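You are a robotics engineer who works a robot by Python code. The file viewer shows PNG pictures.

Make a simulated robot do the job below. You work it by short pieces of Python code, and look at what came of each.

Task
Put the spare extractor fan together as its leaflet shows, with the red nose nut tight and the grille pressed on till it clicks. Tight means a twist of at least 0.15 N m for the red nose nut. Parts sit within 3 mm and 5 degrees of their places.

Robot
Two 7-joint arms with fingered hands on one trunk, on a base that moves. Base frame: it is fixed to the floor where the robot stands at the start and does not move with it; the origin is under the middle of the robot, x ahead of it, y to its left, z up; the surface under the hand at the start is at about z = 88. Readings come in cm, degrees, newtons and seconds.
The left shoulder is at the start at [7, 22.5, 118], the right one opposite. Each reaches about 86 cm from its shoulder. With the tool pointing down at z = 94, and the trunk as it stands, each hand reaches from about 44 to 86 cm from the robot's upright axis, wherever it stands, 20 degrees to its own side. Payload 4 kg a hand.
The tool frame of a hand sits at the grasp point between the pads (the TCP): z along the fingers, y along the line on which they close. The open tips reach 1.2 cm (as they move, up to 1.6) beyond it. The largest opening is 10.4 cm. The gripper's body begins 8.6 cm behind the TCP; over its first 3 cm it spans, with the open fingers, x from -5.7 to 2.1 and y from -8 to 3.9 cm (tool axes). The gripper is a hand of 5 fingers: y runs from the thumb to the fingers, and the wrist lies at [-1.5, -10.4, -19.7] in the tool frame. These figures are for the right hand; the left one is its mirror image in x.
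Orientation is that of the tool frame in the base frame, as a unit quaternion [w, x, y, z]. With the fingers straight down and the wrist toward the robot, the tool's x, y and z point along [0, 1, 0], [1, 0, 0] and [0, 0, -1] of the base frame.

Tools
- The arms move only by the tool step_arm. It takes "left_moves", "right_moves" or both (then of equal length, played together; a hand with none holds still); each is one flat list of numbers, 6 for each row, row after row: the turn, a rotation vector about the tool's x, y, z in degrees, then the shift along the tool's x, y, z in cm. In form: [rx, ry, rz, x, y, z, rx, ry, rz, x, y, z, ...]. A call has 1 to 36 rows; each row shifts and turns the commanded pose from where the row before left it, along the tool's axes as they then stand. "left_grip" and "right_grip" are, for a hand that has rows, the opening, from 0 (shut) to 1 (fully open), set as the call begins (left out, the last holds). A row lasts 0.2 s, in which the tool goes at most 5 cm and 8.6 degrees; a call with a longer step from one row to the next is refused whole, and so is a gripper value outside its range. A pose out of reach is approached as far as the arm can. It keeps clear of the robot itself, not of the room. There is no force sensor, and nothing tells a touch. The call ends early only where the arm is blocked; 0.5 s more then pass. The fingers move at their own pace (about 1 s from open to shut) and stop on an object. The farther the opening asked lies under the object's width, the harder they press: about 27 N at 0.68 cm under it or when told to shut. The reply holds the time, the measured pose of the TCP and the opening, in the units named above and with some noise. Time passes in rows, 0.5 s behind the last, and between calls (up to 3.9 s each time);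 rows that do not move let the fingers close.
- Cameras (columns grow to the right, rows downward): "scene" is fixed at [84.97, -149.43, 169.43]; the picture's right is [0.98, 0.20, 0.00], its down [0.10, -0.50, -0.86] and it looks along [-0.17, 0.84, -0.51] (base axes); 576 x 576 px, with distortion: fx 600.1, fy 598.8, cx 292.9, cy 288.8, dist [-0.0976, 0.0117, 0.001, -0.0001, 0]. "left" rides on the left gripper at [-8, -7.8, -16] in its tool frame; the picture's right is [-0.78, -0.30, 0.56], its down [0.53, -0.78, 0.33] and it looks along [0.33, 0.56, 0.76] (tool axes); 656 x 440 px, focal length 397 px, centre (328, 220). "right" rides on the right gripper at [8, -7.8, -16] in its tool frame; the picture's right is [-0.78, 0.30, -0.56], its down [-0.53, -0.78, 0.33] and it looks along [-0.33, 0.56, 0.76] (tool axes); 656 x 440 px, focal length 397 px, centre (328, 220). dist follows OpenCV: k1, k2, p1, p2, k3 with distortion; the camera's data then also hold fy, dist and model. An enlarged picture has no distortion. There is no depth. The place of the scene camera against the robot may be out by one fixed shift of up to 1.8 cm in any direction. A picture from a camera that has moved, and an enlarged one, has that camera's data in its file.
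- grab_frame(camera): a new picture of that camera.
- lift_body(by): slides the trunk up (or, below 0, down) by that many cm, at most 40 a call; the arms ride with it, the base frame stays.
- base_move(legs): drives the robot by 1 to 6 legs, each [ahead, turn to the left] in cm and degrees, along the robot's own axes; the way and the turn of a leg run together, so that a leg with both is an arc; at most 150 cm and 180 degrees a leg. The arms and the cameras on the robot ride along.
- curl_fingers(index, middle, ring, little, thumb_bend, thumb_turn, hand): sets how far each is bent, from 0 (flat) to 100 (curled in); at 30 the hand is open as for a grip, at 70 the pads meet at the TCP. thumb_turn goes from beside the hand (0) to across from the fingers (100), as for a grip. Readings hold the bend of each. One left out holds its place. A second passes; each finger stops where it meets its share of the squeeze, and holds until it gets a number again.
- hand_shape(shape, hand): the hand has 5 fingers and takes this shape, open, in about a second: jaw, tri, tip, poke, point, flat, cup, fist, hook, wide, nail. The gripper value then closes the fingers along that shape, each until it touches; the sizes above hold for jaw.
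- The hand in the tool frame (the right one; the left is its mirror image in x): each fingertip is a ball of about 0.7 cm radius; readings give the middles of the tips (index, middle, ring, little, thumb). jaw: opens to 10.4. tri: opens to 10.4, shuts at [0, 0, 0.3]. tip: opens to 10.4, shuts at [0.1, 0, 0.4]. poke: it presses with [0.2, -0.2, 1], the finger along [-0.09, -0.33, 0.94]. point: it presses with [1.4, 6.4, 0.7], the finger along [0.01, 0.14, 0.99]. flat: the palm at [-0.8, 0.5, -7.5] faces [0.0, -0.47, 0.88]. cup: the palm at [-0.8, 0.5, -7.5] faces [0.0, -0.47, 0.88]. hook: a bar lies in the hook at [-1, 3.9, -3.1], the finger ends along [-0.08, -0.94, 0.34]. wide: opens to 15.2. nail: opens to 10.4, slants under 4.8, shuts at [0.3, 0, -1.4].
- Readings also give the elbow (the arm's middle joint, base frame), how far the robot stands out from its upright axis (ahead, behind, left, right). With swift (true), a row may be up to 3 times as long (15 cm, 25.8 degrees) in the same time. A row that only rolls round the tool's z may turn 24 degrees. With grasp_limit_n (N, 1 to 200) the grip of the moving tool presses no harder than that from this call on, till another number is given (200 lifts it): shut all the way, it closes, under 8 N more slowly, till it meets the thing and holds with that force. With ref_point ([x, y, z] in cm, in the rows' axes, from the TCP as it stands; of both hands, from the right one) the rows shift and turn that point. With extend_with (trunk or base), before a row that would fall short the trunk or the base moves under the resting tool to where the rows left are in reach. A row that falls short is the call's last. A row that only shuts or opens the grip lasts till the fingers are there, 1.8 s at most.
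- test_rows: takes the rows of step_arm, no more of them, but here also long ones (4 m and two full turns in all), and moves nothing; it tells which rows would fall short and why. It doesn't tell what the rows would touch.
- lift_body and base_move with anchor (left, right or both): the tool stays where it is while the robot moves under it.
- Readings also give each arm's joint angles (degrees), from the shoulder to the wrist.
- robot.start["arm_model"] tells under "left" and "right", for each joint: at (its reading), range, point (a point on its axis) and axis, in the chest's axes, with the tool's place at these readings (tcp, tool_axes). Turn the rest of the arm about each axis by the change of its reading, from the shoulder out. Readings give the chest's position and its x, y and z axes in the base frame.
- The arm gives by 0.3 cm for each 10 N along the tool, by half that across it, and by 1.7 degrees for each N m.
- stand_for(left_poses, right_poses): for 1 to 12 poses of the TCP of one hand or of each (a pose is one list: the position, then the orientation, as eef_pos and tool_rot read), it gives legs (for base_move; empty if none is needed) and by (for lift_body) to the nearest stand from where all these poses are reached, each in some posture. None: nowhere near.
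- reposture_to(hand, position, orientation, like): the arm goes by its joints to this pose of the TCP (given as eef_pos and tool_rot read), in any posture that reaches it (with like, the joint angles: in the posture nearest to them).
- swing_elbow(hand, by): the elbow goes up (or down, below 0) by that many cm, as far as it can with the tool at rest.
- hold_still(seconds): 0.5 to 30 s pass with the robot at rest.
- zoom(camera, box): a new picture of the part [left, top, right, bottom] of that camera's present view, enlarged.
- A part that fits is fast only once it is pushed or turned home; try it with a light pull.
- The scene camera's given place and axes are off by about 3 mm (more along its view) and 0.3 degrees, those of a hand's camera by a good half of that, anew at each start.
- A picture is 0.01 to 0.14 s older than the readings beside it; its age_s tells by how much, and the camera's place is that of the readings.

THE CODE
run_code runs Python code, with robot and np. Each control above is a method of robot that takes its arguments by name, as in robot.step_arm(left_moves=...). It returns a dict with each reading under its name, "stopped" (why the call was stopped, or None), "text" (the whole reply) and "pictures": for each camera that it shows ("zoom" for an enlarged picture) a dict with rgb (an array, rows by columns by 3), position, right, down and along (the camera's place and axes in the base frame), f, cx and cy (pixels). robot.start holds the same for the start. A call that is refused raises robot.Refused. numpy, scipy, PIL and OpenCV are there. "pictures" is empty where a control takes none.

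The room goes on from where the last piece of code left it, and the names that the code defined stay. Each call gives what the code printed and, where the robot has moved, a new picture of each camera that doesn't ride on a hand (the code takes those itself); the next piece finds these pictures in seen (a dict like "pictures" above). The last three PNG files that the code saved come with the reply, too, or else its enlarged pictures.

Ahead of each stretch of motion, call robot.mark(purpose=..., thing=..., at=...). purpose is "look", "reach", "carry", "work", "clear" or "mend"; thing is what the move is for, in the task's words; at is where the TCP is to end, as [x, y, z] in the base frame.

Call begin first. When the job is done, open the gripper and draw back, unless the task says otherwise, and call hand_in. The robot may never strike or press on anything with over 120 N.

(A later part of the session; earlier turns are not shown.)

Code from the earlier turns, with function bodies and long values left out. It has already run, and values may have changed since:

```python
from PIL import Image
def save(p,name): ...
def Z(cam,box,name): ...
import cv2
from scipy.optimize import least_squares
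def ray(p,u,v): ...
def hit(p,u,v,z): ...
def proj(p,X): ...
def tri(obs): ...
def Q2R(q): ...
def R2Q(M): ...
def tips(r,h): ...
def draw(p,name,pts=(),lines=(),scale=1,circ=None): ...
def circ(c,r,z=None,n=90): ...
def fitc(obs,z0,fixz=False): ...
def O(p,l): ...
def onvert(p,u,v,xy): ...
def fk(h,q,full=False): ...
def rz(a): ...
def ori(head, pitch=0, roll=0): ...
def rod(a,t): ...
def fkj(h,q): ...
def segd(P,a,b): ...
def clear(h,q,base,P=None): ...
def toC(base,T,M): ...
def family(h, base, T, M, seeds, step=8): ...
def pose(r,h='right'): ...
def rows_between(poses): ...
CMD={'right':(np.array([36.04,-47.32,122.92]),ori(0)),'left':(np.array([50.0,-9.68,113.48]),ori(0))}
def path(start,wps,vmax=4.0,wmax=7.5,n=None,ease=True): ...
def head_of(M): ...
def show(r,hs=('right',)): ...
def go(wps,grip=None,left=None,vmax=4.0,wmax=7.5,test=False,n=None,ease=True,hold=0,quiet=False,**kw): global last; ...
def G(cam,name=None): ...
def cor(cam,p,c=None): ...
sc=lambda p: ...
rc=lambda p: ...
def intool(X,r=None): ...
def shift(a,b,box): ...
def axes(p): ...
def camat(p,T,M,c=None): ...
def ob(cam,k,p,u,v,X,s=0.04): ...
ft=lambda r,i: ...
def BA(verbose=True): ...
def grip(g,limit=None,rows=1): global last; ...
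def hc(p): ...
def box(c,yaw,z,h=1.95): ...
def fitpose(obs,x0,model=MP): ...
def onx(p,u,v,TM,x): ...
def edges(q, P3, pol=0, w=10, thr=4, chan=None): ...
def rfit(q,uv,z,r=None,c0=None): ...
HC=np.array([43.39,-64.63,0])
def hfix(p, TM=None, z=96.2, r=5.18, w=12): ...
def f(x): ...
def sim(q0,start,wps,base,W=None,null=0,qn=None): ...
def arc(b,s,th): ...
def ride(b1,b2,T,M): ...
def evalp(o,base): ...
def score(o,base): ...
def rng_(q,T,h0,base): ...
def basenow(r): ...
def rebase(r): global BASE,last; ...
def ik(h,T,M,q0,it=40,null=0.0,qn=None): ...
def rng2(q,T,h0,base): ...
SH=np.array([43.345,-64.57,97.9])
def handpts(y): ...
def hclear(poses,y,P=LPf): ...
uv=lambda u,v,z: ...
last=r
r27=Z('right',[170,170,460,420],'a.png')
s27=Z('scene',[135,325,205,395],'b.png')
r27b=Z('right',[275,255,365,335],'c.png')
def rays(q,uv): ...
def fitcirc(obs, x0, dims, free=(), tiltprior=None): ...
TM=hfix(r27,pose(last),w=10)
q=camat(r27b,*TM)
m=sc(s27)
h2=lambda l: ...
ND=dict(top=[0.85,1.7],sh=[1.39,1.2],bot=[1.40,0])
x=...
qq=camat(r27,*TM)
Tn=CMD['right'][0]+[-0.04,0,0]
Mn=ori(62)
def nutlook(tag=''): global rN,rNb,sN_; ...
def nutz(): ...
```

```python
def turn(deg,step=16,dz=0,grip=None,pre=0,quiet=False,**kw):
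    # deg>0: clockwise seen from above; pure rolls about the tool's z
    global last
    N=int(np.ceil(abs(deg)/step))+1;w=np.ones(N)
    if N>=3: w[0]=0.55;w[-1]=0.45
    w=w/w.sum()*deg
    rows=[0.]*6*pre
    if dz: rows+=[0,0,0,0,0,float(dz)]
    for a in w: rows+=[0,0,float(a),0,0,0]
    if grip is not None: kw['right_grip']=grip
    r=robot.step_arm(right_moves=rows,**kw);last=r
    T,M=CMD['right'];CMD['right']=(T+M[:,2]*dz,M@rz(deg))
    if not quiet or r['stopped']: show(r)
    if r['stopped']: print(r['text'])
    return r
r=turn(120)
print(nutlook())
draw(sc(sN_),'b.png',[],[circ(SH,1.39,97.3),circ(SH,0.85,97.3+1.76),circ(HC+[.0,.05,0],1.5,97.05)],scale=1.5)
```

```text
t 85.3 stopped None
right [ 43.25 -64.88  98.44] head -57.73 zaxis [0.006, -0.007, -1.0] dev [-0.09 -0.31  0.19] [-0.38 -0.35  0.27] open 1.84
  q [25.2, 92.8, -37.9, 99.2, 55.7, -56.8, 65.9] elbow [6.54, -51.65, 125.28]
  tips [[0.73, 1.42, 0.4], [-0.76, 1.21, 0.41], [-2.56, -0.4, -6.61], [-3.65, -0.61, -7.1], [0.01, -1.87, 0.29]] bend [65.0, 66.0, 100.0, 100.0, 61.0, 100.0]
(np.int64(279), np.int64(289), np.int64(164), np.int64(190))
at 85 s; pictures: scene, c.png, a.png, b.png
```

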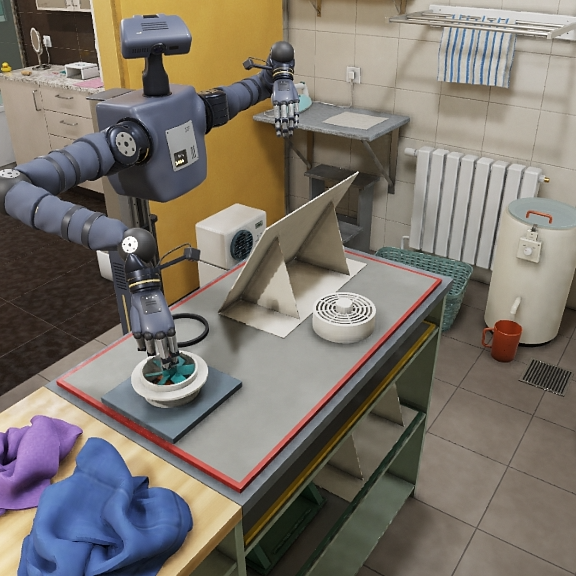

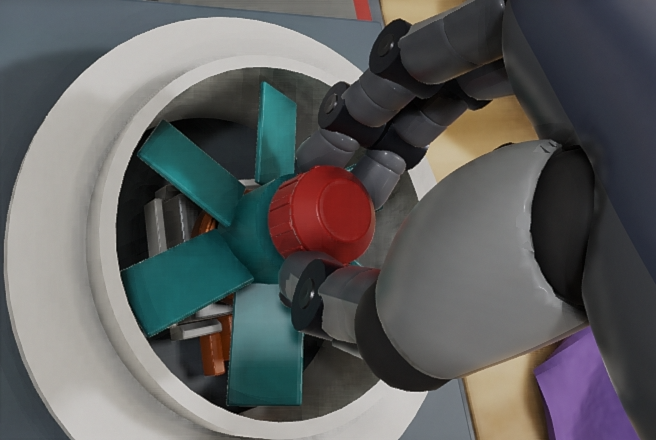

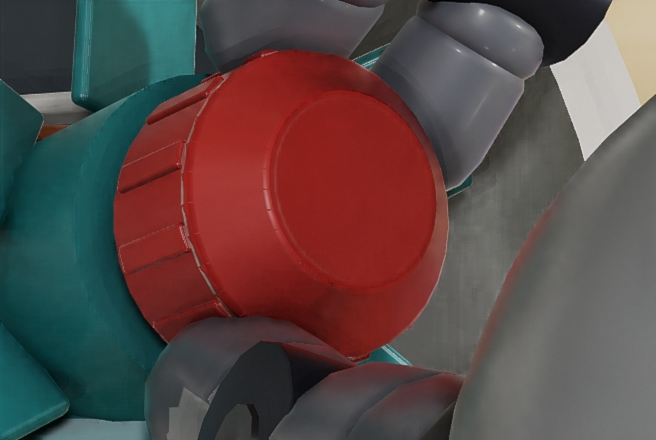

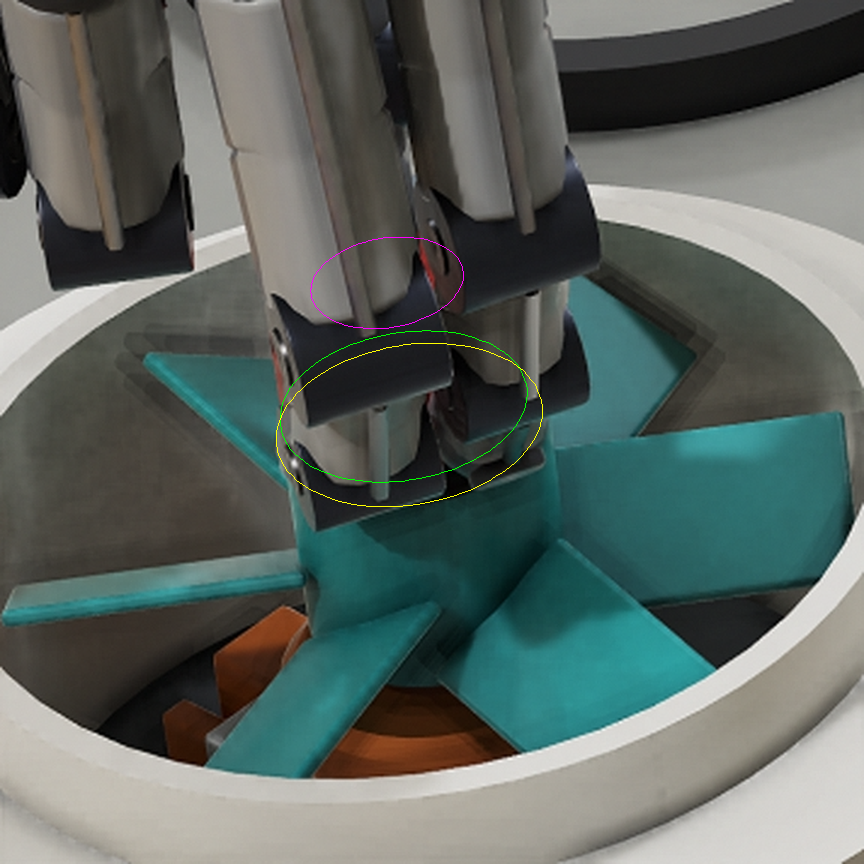

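```python
r=turn(120)
print(nutlook())
draw(sc(sN_),'b.png',[],[circ(SH,1.39,97.3),circ(SH,0.85,97.3+1.76),circ(HC+[.0,.05,0],1.5,97.05),circ(HC,5.18,96.2)],scale=1.5)
```

```text
t 87.7 stopped None
right [ 43.23 -64.57  98.48] head -177.89 zaxis [-0.001, -0.01, -1.0] dev [-0.12  0.    0.23] [-0.57  0.07  0.11] open 1.72
  q [87.4, 57.2, -97.6, 50.0, 79.5, -115.4, 154.4] elbow [25.71, -49.73, 122.34]
  tips [[0.81, 1.56, 0.42], [-0.92, 1.39, 0.4], [-2.56, -0.4, -6.61], [-3.65, -0.61, -7.1], [0.01, -1.84, 0.31]] bend [64.0, 65.0, 100.0, 100.0, 63.0, 100.0]
(np.int64(175), np.int64(335), np.int64(156), np.int64(321))
at 88 s; pictures: scene, c.png, a.png, b.png
```

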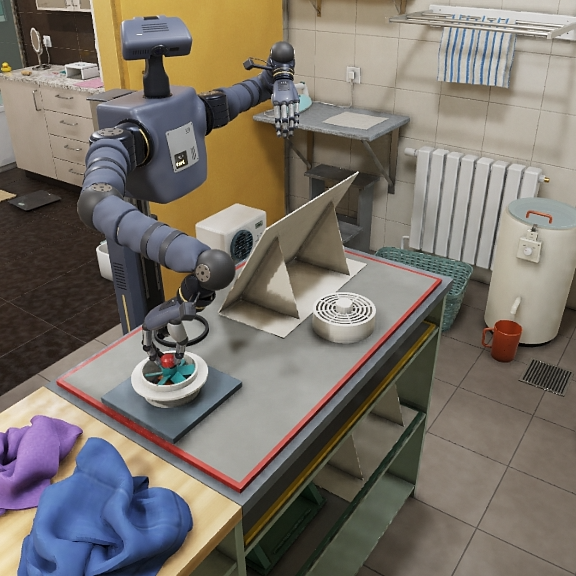

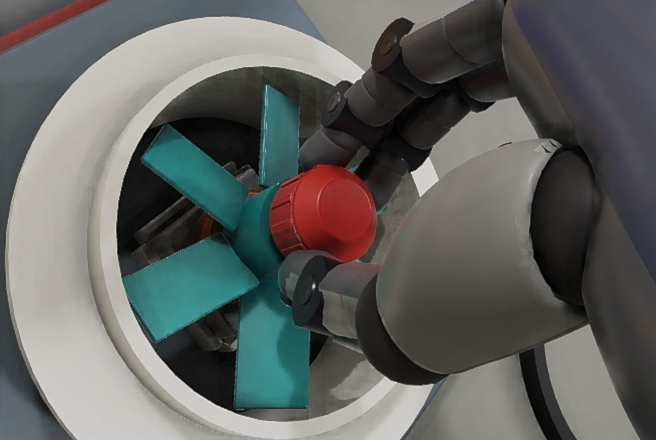

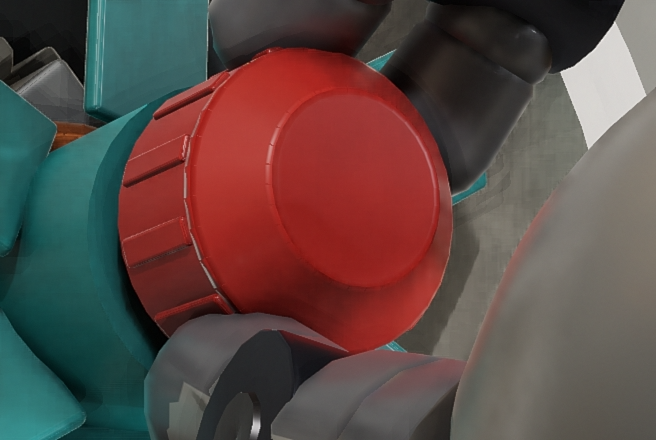

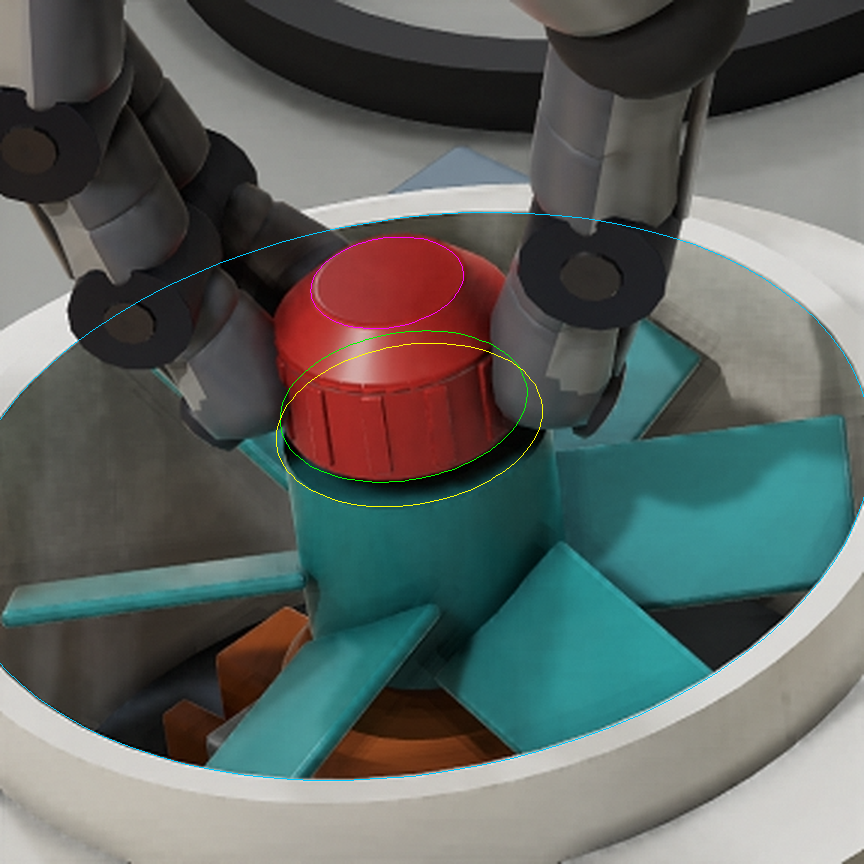

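```python
def nutfit():
    m=sc(sN_);out={}
    e=edges(m,circ(SH,0.85,99.0,60),0,9,thr=1.2,chan=[1,0,0]);x,fr,n=rfit(m,e,99.0,r=0.85,c0=SH);out['top']=(onvert(m,*proj(m,[x[0],x[1],99.0])[0],SH)[2]-1.76).round(2),round(fr,2)
    return out
print(nutfit())
r=turn(-240,step=20,dz=-0.08,grip=0.35,pre=1)
print(nutlook(),nutfit())
draw(sc(sN_),'b.png',[],[circ(SH,1.39,97.3),circ(SH,0.85,97.3+1.76),circ(HC+[.0,.05,0],1.5,97.05),circ(HC,5.18,96.2)],scale=1.5)
```

```text
{'top': (np.float64(97.34), np.float64(0.84))}
t 92.1 stopped None
right [ 43.26 -64.67  98.45] head 62.12 zaxis [0.004, 0.001, -1.0] dev [-0.09 -0.1   0.12] [ 0.06 -0.25  0.12] open 3.63
  q [87.8, 68.9, -102.3, 38.9, 136.1, -92.0, -109.3] elbow [19.28, -51.54, 123.11]
  tips [[0.8, 2.51, 0.44], [-0.92, 2.49, 0.43], [-2.41, -0.65, -5.47], [-3.66, -0.77, -6.22], [-0.04, -2.59, 0.32]] bend [57.0, 56.0, 95.0, 96.0, 57.0, 100.0]
(np.int64(182), np.int64(348), np.int64(157), np.int64(321)) {'top': (np.float64(97.35), np.float64(0.91))}
at 92 s; pictures: scene, c.png, a.png, b.png
```

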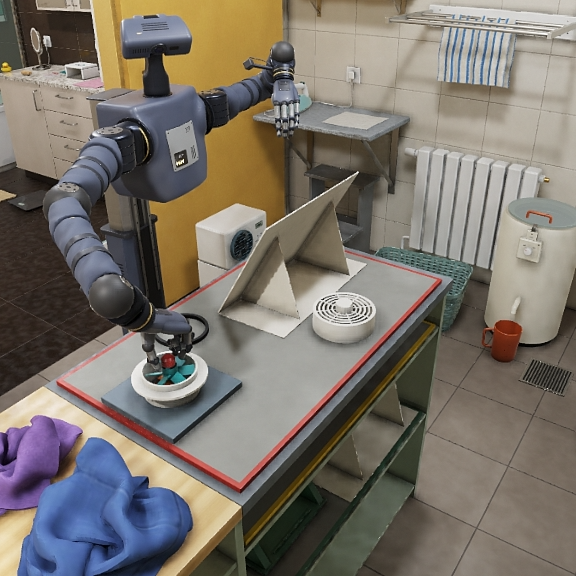

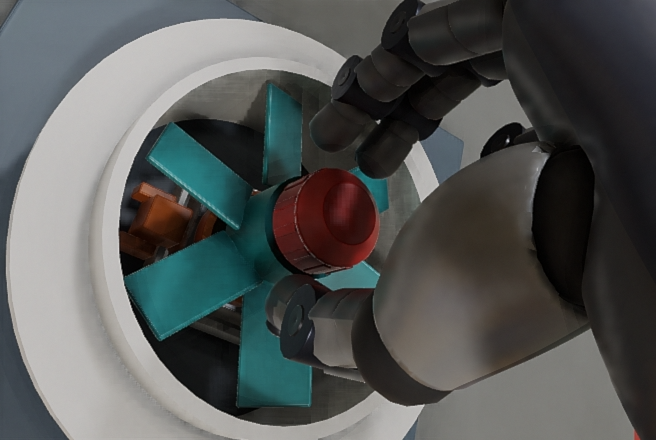

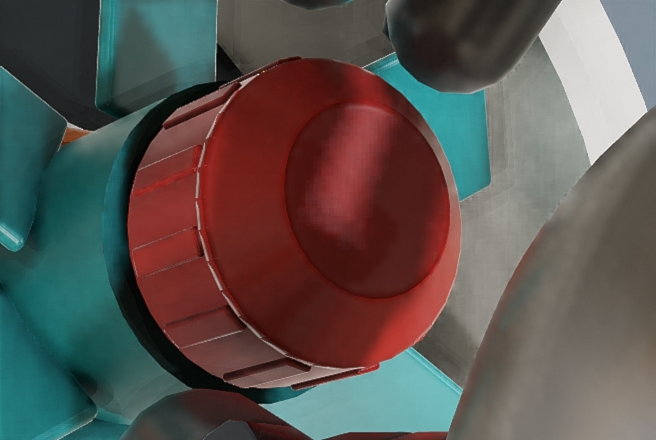

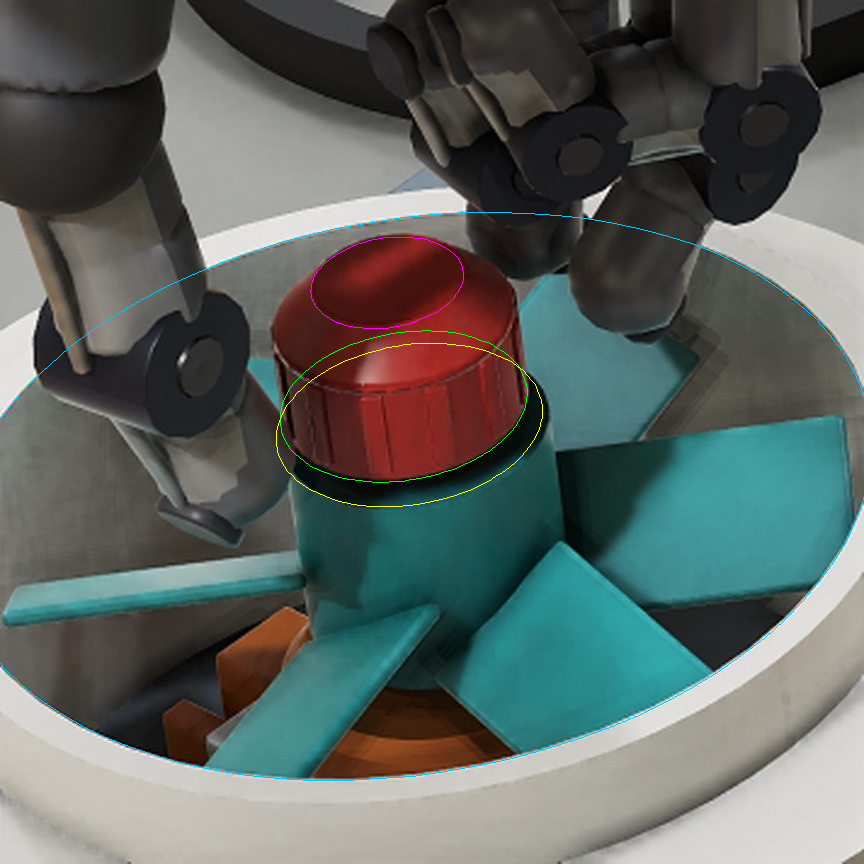

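```python
def gap():
    im=np.asarray(sN_['rgb'],float);c=im[300:350,262:276].mean(1)
    red=c[:,0]-c[:,1];i=np.nonzero(red>0.5*red[:8].mean())[0].max()
    return 300+i,[int(x) for x in c[16:44,1]]
print(gap());hist=[sN_]
r=turn(240,step=18,dz=0.08,grip=0.0,pre=3,grasp_limit_n=10)
print(nutlook(),nutfit(),gap());hist.append(sN_)
draw(sc(sN_),'b.png',[],[circ(SH,1.39,97.3),circ(SH,0.85,97.3+1.76),circ(HC+[.0,.05,0],1.5,97.05),circ(HC,5.18,96.2)],scale=1.5)
```

```text
(np.int64(318), [40, 46, 34, 13, 4, 3, 7, 11, 14, 18, 24, 29, 36, 43, 50, 56, 60, 66, 72, 76, 79, 82, 88, 96, 103, 104, 104, 106])
t 97.1 stopped None
right [ 43.34 -64.64  98.21] head -177.89 zaxis [-0.004, -0.001, -1.0] dev [-0.   -0.07 -0.04] [-0.09  0.24  0.11] open 2.12
  q [85.6, 56.8, -94.8, 49.2, 78.0, -115.8, 154.0] elbow [25.88, -49.33, 122.33]
  tips [[0.86, 1.62, 0.3], [-0.89, 1.57, 0.29], [-2.5, -0.43, -6.54], [-3.71, -0.6, -6.98], [0.07, -1.65, 0.11]] bend [63.0, 64.0, 100.0, 100.0, 62.0, 100.0]
(np.int64(170), np.int64(338), np.int64(153), np.int64(317)) {'top': (np.float64(97.41), np.float64(0.87))} (np.int64(315), [7, 1, 2, 5, 10, 17, 26, 33, 41, 50, 59, 66, 72, 76, 79, 81, 83, 95, 103, 101, 100, 100, 100, 99, 98, 98, 99, 98])
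at 97 s; pictures: scene, c.png, a.png, b.png
```

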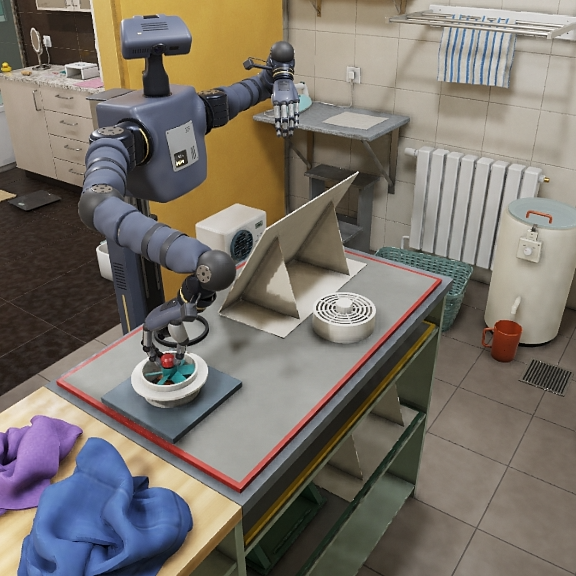

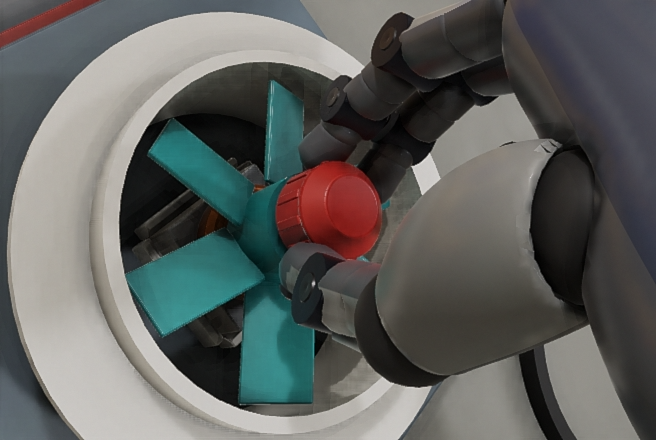

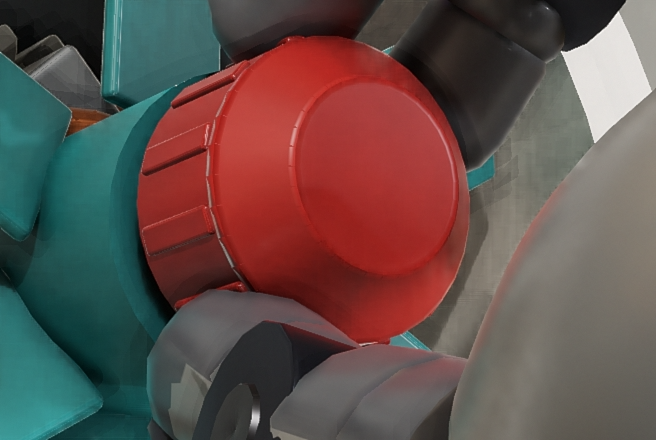

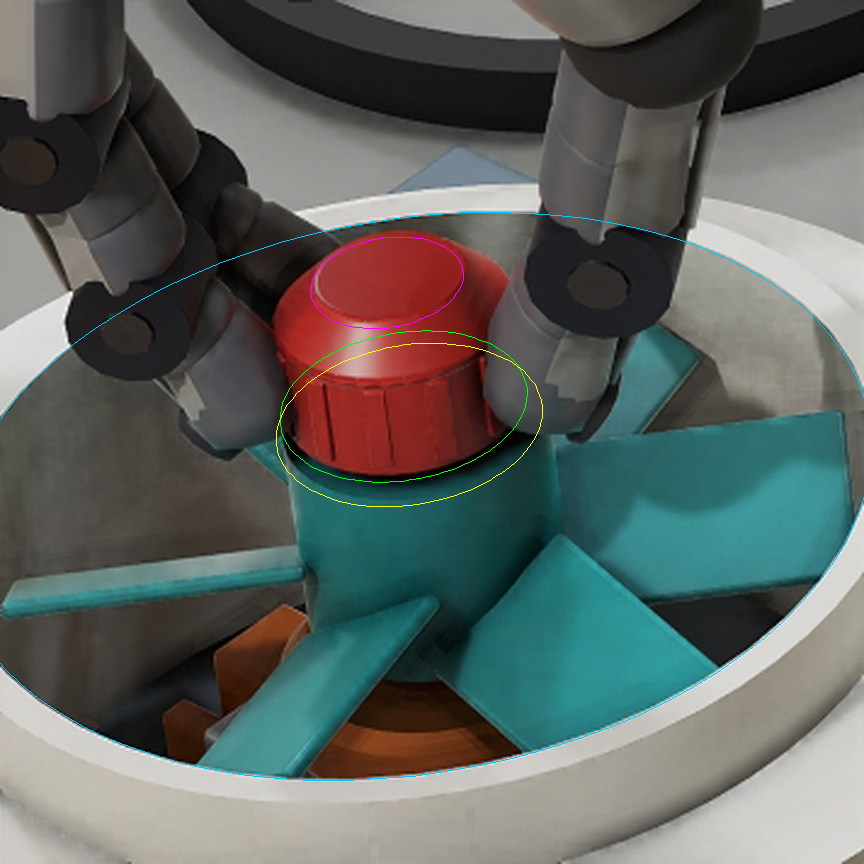

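```python
def stroke(back,fwd,lim=10,press=0.2):
    turn(-back,step=23,dz=-press,grip=0.33,pre=0,quiet=True)
    r=turn(fwd,step=20,dz=press,grip=0.0,pre=2,grasp_limit_n=lim)
    print(nutlook(),nutfit(),gap());hist.append(sN_);hh_.append(rNb)
hh_=[rNb]
T,M=CMD['right']
print(robot.test_rows(right_moves=[0,0,-21,0,0,0]*12+[0,0,20,0,0,0]*13)['text'])
turn(-250,step=23,dz=-0.08,grip=0.33,pre=1,quiet=True);print(last['right_joint angles'])
r=turn(258,step=20,dz=0.2,grip=0.0,pre=2,grasp_limit_n=10)
print(nutlook(),nutfit(),gap());hist.append(sN_);hh_.append(rNb)
draw(sc(sN_),'b.png',[],[circ(SH,1.39,97.3),circ(SH,0.85,97.3+1.76),circ(HC+[.0,.05,0],1.5,97.05),circ(HC,5.18,96.2)],scale=1.5)
```

```text
every row is in reach
right fingertips at the last pose, as now bent (base frame): [[41.6, -65.3, 97.9], [41.8, -63.5, 97.9], [43.9, -62.1, 104.7], [44.2, -61.0, 105.2], [44.9, -64.8, 98.0]]
[86.9, 62.7, -103.2, 28.7, 135.3, -100.4, -120.5]
t 106.6 stopped None
right [ 43.34 -64.63  98.33] head 174.16 zaxis [0.004, -0.007, -1.0] dev [-0.   -0.06  0.2 ] [-0.42 -0.22  0.16] open 1.84
  q [86.9, 54.6, -99.0, 43.2, 83.9, -115.3, 158.4] elbow [26.99, -49.06, 122.8]
  tips [[0.99, 1.38, 0.44], [-0.86, 1.62, 0.4], [-2.48, -0.37, -6.53], [-3.73, -0.58, -7.01], [0.04, -1.83, 0.34]] bend [64.0, 64.0, 100.0, 100.0, 62.0, 100.0]
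(np.int64(178), np.int64(333), np.int64(160), np.int64(324)) {'top': (np.float64(97.25), np.float64(0.78))} (np.int64(322), [35, 34, 34, 34, 34, 35, 36, 18, 0, 5, 13, 19, 27, 35, 42, 52, 61, 68, 72, 76, 85, 95, 101, 102, 100, 100, 100, 99])
at 107 s; pictures: scene, c.png, a.png, b.png
```

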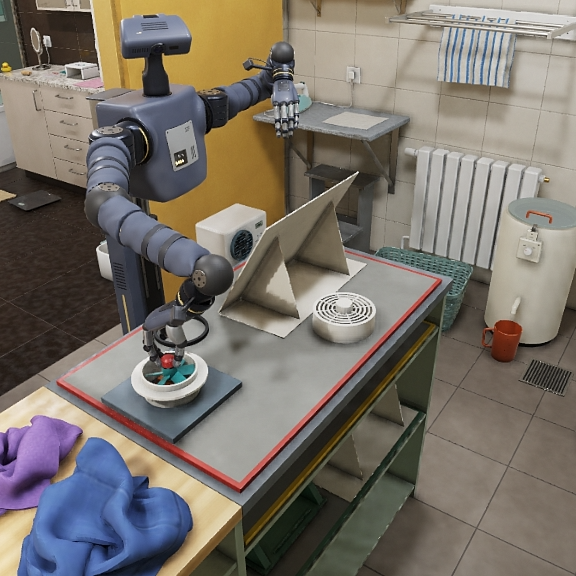

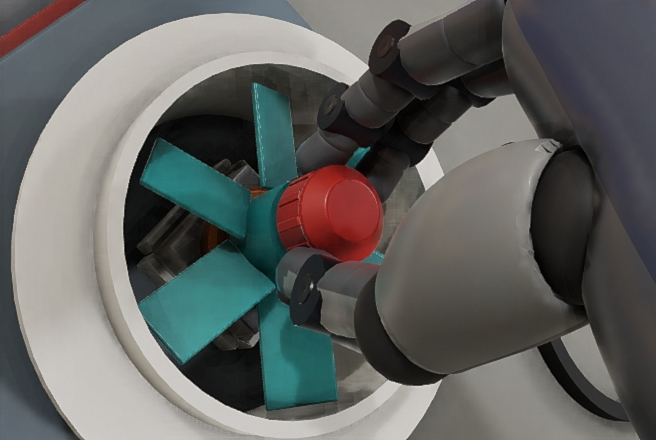

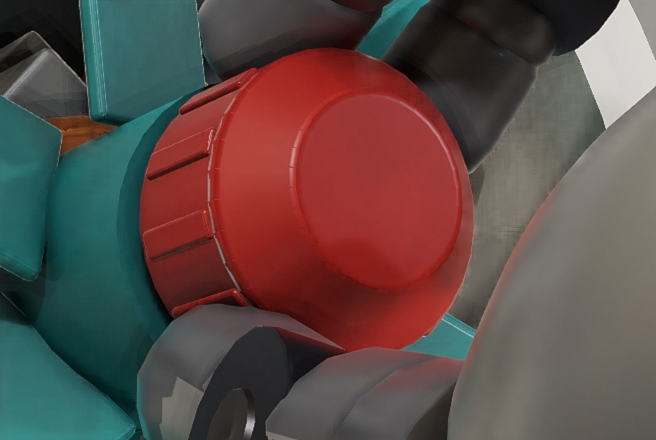

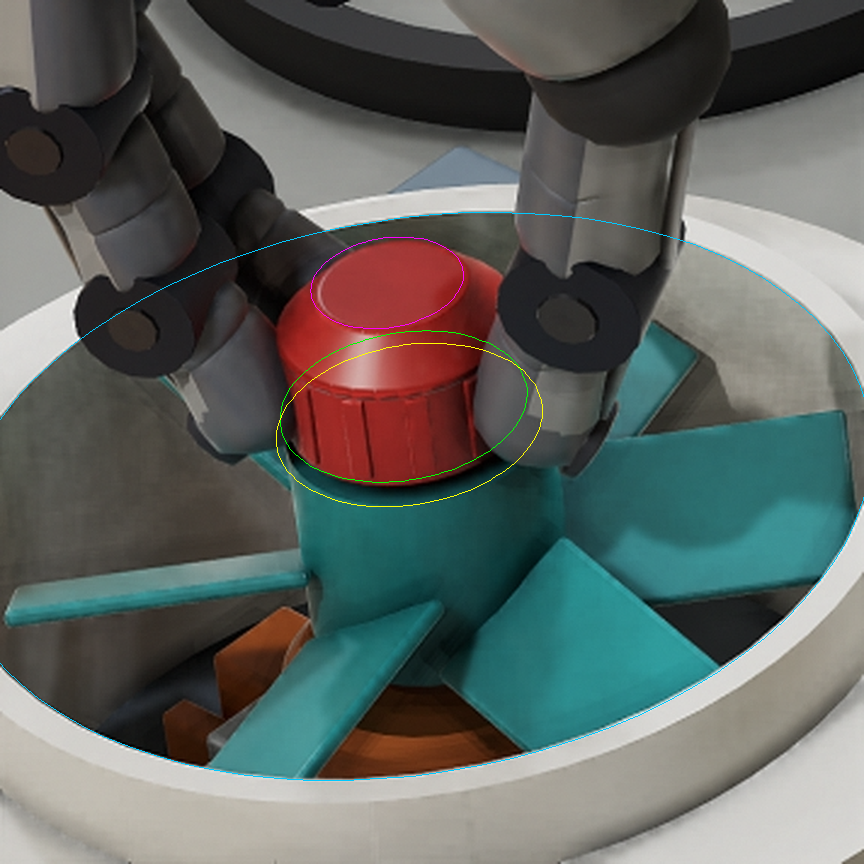

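```python
def stroke(deg,lim=10,lift=0.12,press=0.18):
    turn(-deg,step=23,dz=-lift,grip=0.33,pre=1,quiet=True)
    global rOpen;rOpen=Z('right',[275,255,365,335],'c.png')
    r=turn(deg,step=20,dz=press,grip=0.0,pre=2,grasp_limit_n=lim)
    print(nutlook(),nutfit(),gap());hist.append(sN_);hh_.append(rNb)
    draw(sc(sN_),'b.png',[],[circ(SH,1.39,97.3),circ(SH,0.85,97.3+1.76),circ(HC+[.0,.05,0],1.5,97.05),circ(HC,5.18,96.2)],scale=1.5)
stroke(258)
```

```text
t 115.5 stopped None
right [ 43.23 -64.58  98.16] head 173.84 zaxis [-0.0, -0.003, -1.0] dev [-0.12 -0.01  0.09] [-0.16  0.01 -0.16] open 2.01
  q [87.4, 54.4, -100.6, 42.8, 85.2, -115.0, 158.3] elbow [26.78, -48.8, 122.99]
  tips [[0.85, 1.4, 0.34], [-0.84, 1.64, 0.43], [-2.48, -0.45, -6.4], [-3.69, -0.51, -7.19], [0.0, -1.74, 0.22]] bend [65.0, 63.0, 100.0, 100.0, 61.0, 100.0]
(np.int64(179), np.int64(336), np.int64(159), np.int64(322)) {'top': (np.float64(97.28), np.float64(0.82))} (np.int64(321), [33, 32, 33, 33, 36, 30, 16, 17, 28, 32, 39, 47, 57, 63, 64, 78, 96, 101, 101, 100, 101, 101, 101, 101, 100, 100, 100, 99])
at 116 s; pictures: scene, c.png, a.png, b.png
```

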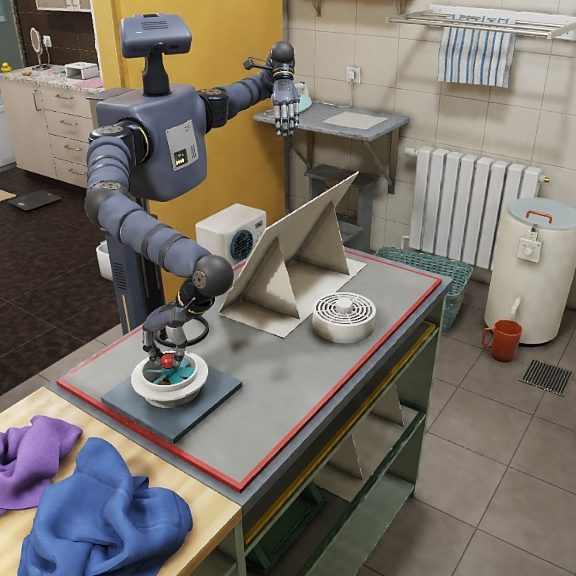

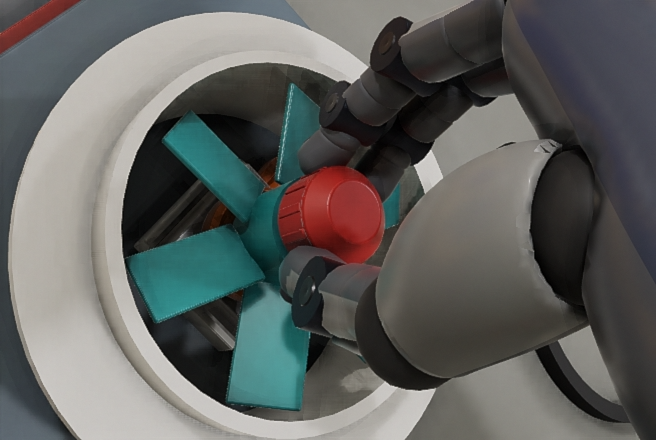

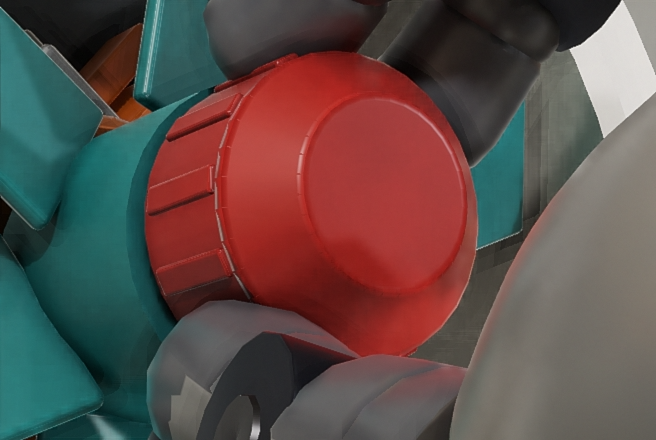

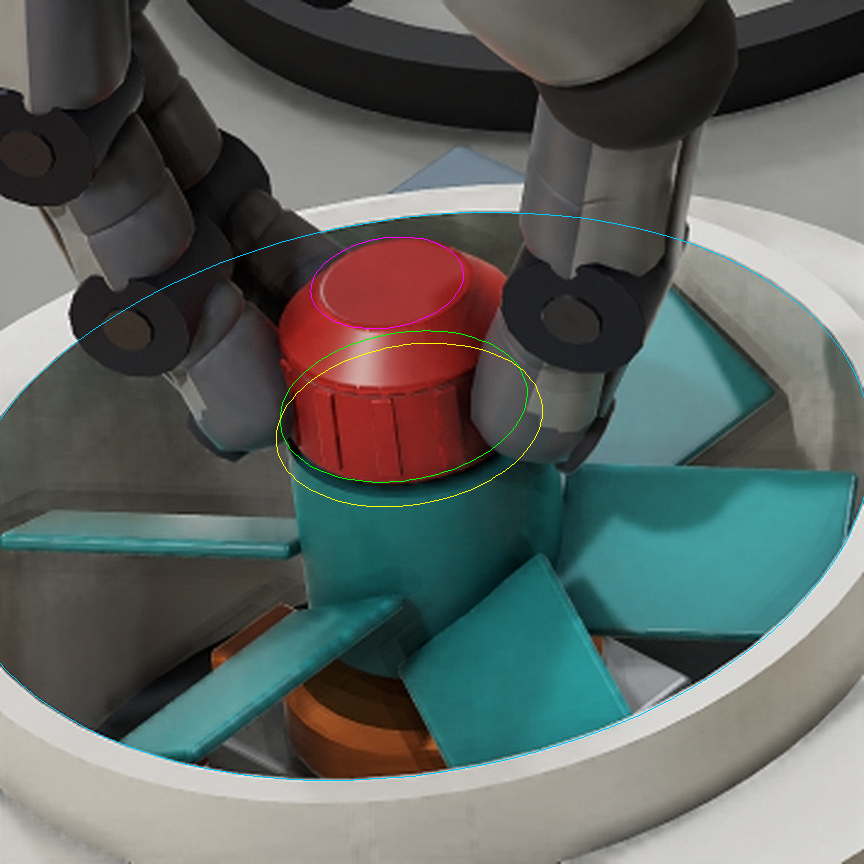

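```python
def view():
    print(nutlook(),nutfit(),gap());hist.append(sN_);hh_.append(rNb)
    draw(sc(sN_),'b.png',[],[circ(SH,1.39,97.3),circ(SH,0.85,97.3+1.76),circ(HC+[.0,.05,0],1.5,97.05),circ(HC,5.18,96.2)],scale=1.5)
turn(-258,step=23,dz=-0.25,grip=0.33,pre=1,quiet=True)
view();rOpen=rNb
r=turn(200,step=20,dz=0.3,grip=0.0,pre=2,grasp_limit_n=10)
view()
```

```text
(np.int64(190), np.int64(349), np.int64(164), np.int64(327)) {'top': (np.float64(97.2), np.float64(0.82))} (np.int64(325), [30, 30, 28, 28, 27, 27, 27, 29, 28, 22, 12, 1, 1, 5, 7, 8, 10, 12, 13, 18, 48, 74, 71, 66, 67, 68, 68, 68])
t 124.5 stopped None
right [ 43.37 -64.54  98.15] head -127.81 zaxis [0.004, -0.008, -1.0] dev [0.02 0.03 0.13] [-0.44 -0.21  0.19] open 2.0
  q [91.5, 70.9, -102.8, 82.0, 61.7, -100.3, 125.2] elbow [18.11, -51.68, 123.88]
  tips [[0.85, 1.6, 0.31], [-0.91, 1.48, 0.3], [-2.52, -0.41, -6.45], [-3.76, -0.56, -7.09], [0.02, -1.68, 0.24]] bend [63.0, 65.0, 100.0, 100.0, 62.0, 100.0]
(np.int64(184), np.int64(354), np.int64(169), np.int64(331)) {'top': (np.float64(97.09), np.float64(0.81))} (np.int64(330), [30, 30, 29, 29, 29, 29, 29, 28, 28, 28, 28, 28, 26, 26, 30, 19, 3, 2, 6, 7, 2, 11, 43, 65, 68, 69, 68, 69])
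at 124 s; pictures: scene, c.png, a.png, b.png
```

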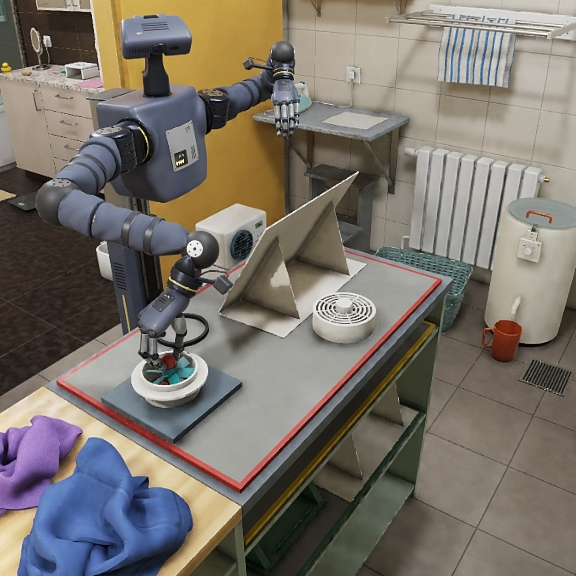

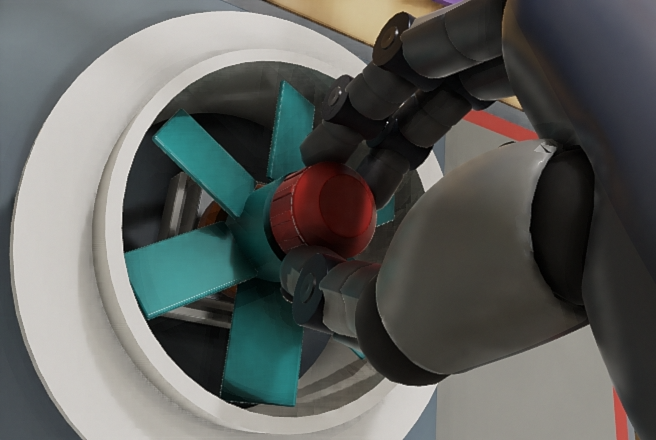

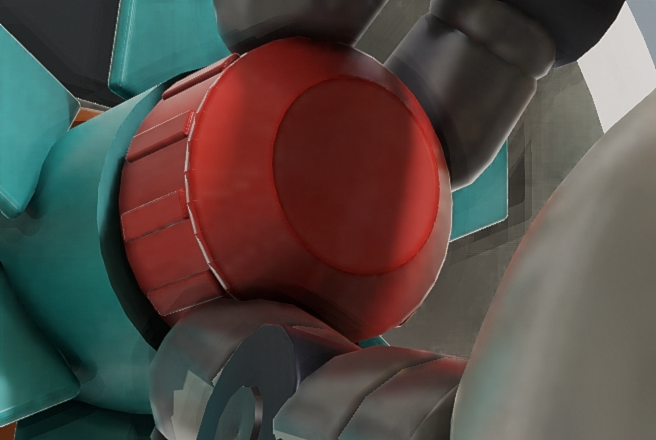

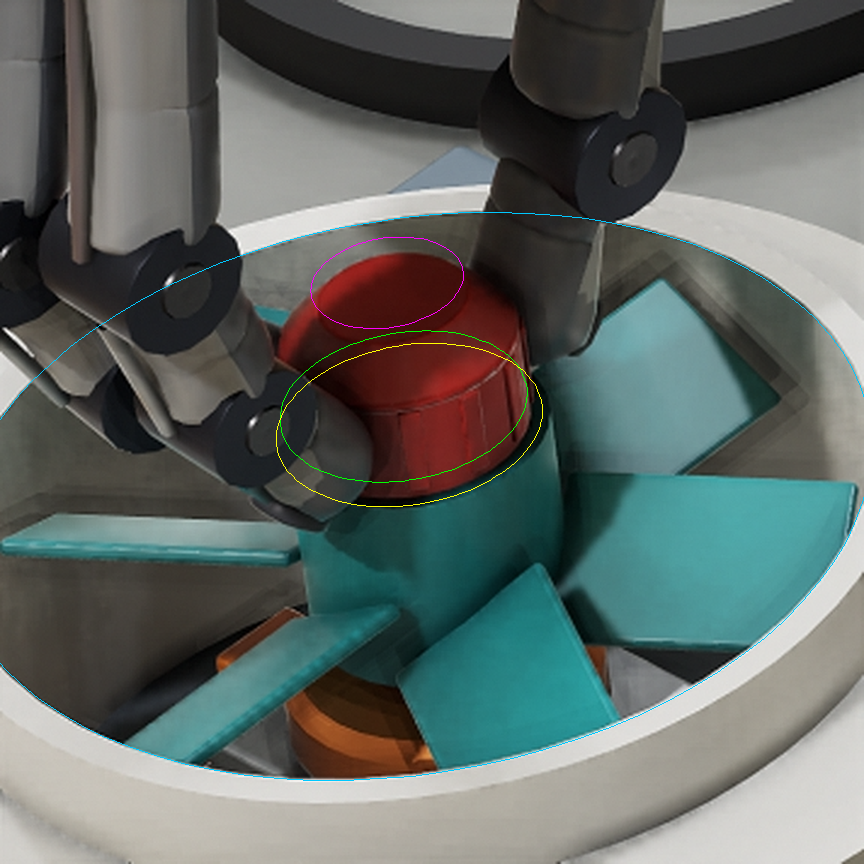

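```python
plate0=Z('scene',[95,345,255,450],'c.png')
def platecheck():
    p=robot.zoom(camera='scene',box=[95,345,255,450])['pictures']['zoom']
    return [np.round(shift(plate0,p,b)[0],1).tolist() for b in ([490,195,560,275],[250,400,330,470],[5,255,75,325])]
def ribs(p):
    # phase of the nut's ribs in the hand camera (degrees, modulo 30)
    T,M=np.zeros(3),np.eye(3);q=camat(p,T,M);im=np.asarray(p['rgb'],float)
    red=((im[...,0]>1.7*im[...,1]+6)&(im[...,0]>1.7*im[...,2]+6)&(im[...,1]<im[...,2]*1.35+6))
    return red
r=turn(58,step=20,quiet=True);print(last['right_fingertips'],platecheck())
turn(-258,step=23,dz=-0.25,grip=0.33,pre=1,quiet=True)
view();A=rNb
r=turn(80,step=20,dz=0.28,grip=0.0,pre=2,grasp_limit_n=10);print(platecheck())
view()
Image.fromarray(np.vstack([A['rgb'],rNb['rgb']]).astype(np.uint8)).save('a.png')
```

```text
[[0.85, 1.6, 0.31], [-0.91, 1.48, 0.3], [-2.52, -0.41, -6.45], [-3.76, -0.56, -7.09], [0.02, -1.68, 0.24]] [[-0.0, 0.1], [-0.1, 0.1], [0.2, 0.5]]
(np.int64(187), np.int64(350), np.int64(171), np.int64(333)) {'top': (np.float64(97.06), np.float64(0.87))} (np.int64(332), [33, 33, 33, 32, 32, 32, 31, 31, 31, 29, 28, 28, 27, 26, 26, 28, 28, 12, 2, 5, 6, 9, 17, 41, 65, 70, 66, 67])
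t 132.9 stopped None
right [ 43.42 -64.73  98.11] head -7.95 zaxis [0.007, -0.002, -1.0] dev [ 0.08 -0.16  0.12] [-0.11 -0.4   0.05] open 1.81
  q [93.5, 93.4, -104.3, 84.7, 103.6, -43.4, -21.1] elbow [5.28, -51.1, 123.45]
  tips [[0.8, 1.24, 0.47], [-0.91, 1.5, 0.34], [-2.48, -0.48, -6.5], [-3.7, -0.47, -6.93], [-0.07, -1.93, 0.29]] bend [65.0, 64.0, 100.0, 100.0, 62.0, 100.0]
[[-0.2, -0.0], [0.1, -0.0], [0.3, -0.1]]
(np.int64(173), np.int64(340), np.int64(187), np.int64(334)) {'top': (np.float64(97.08), np.float64(0.39))} (np.int64(332), [29, 29, 28, 28, 28, 28, 26, 26, 26, 26, 26, 25, 25, 25, 25, 26, 29, 37, 45, 51, 56, 60, 62, 65, 71, 86, 96, 94])
at 133 s; pictures: scene, c.png, b.png, a.png
```

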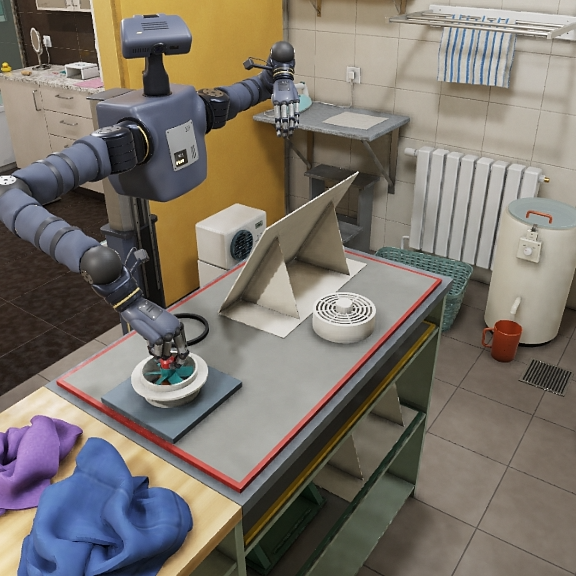

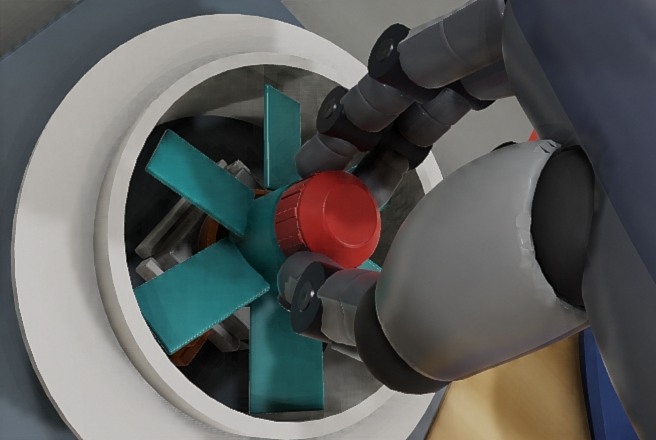

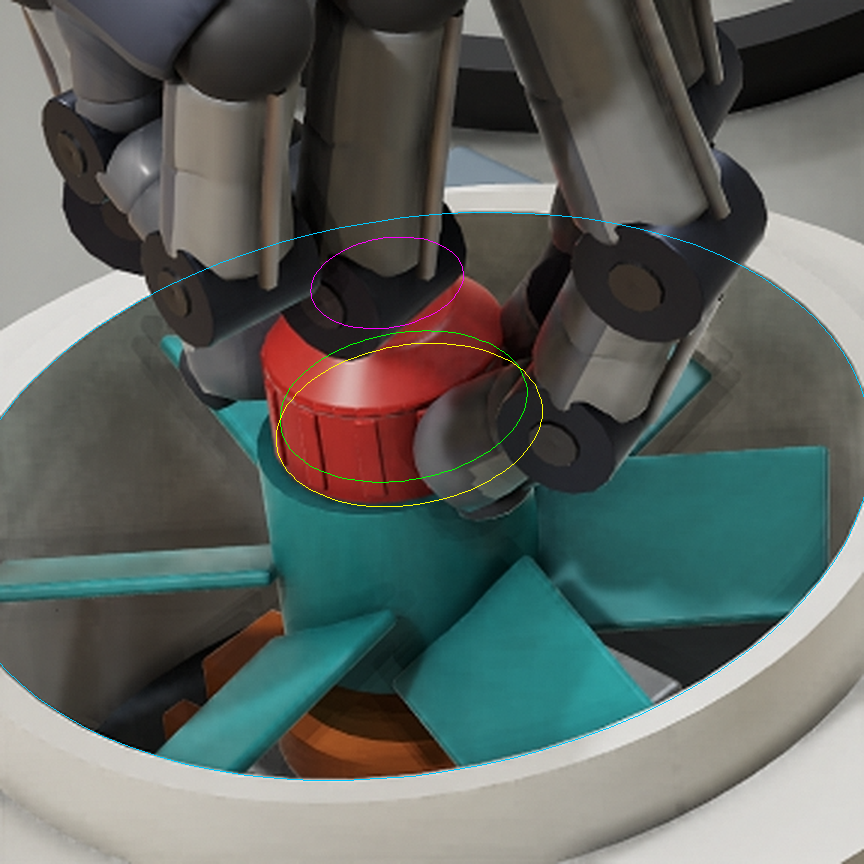

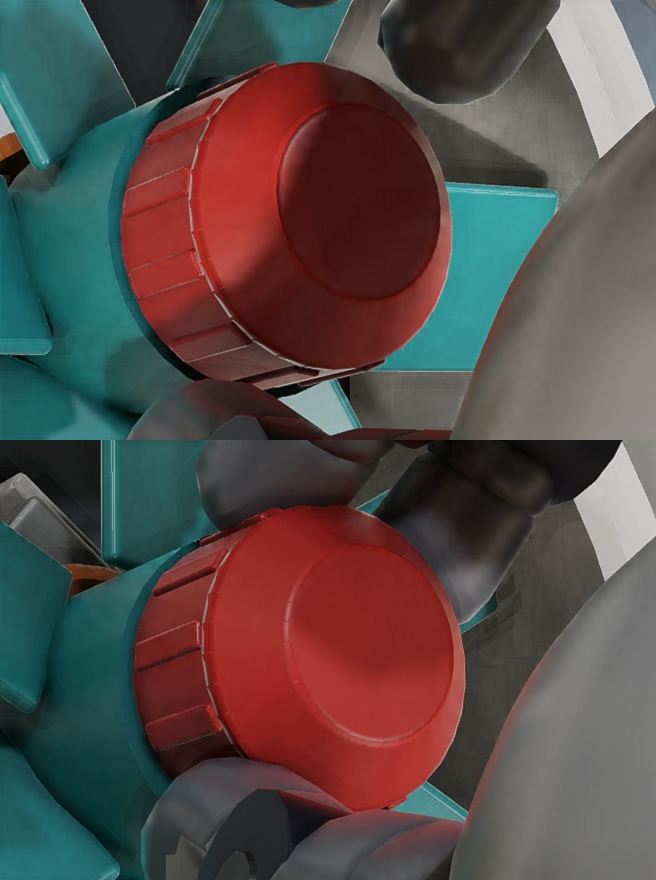

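```python
def step(deg,**kw):
    A=rNb
    r=turn(deg,step=13,**kw);print(platecheck());view()
    Image.fromarray(np.vstack([A['rgb'],rNb['rgb']]).astype(np.uint8)).save('a.png')
step(50)
```

```text
t 134.1 stopped None
right [ 43.33 -64.83  98.13] head -57.48 zaxis [0.007, -0.008, -1.0] dev [-0.02 -0.26  0.14] [-0.49 -0.38  0.52] open 1.81
  q [90.4, 91.7, -101.4, 99.2, 54.2, -58.4, 64.3] elbow [6.16, -51.27, 123.63]
  tips [[0.8, 1.24, 0.47], [-0.91, 1.42, 0.43], [-2.48, -0.48, -6.5], [-3.7, -0.47, -6.93], [-0.07, -1.93, 0.29]] bend [65.0, 65.0, 100.0, 100.0, 62.0, 100.0]
[[0.0, -0.0], [-0.1, 0.0], [0.1, -0.0]]
Traceback (most recent call last):
  File "code88", line 6, in <module>
    step(50)
    ~~~~^^^^
  File "code88", line 4, in step
    r=turn(deg,step=13,**kw);print(platecheck());view()
                                                 ~~~~^^
  File "code86", line 3, in view
    print(nutlook(),nutfit(),gap());hist.append(sN_);hh_.append(rNb)
                             ~~~^^
  File "code83", line 4, in gap
    red=c[:,0]-c[:,1];i=np.nonzero(red>0.5*red[:8].mean())[0].max()
                        ~~~~~~~~~~~~~~~~~~~~~~~~~~~~~~~~~~~~~~~~~^^
ValueError: zero-size array to reduction operation maximum which has no identity
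at 134 s; pictures: scene, c.png, b.png, a.png
```

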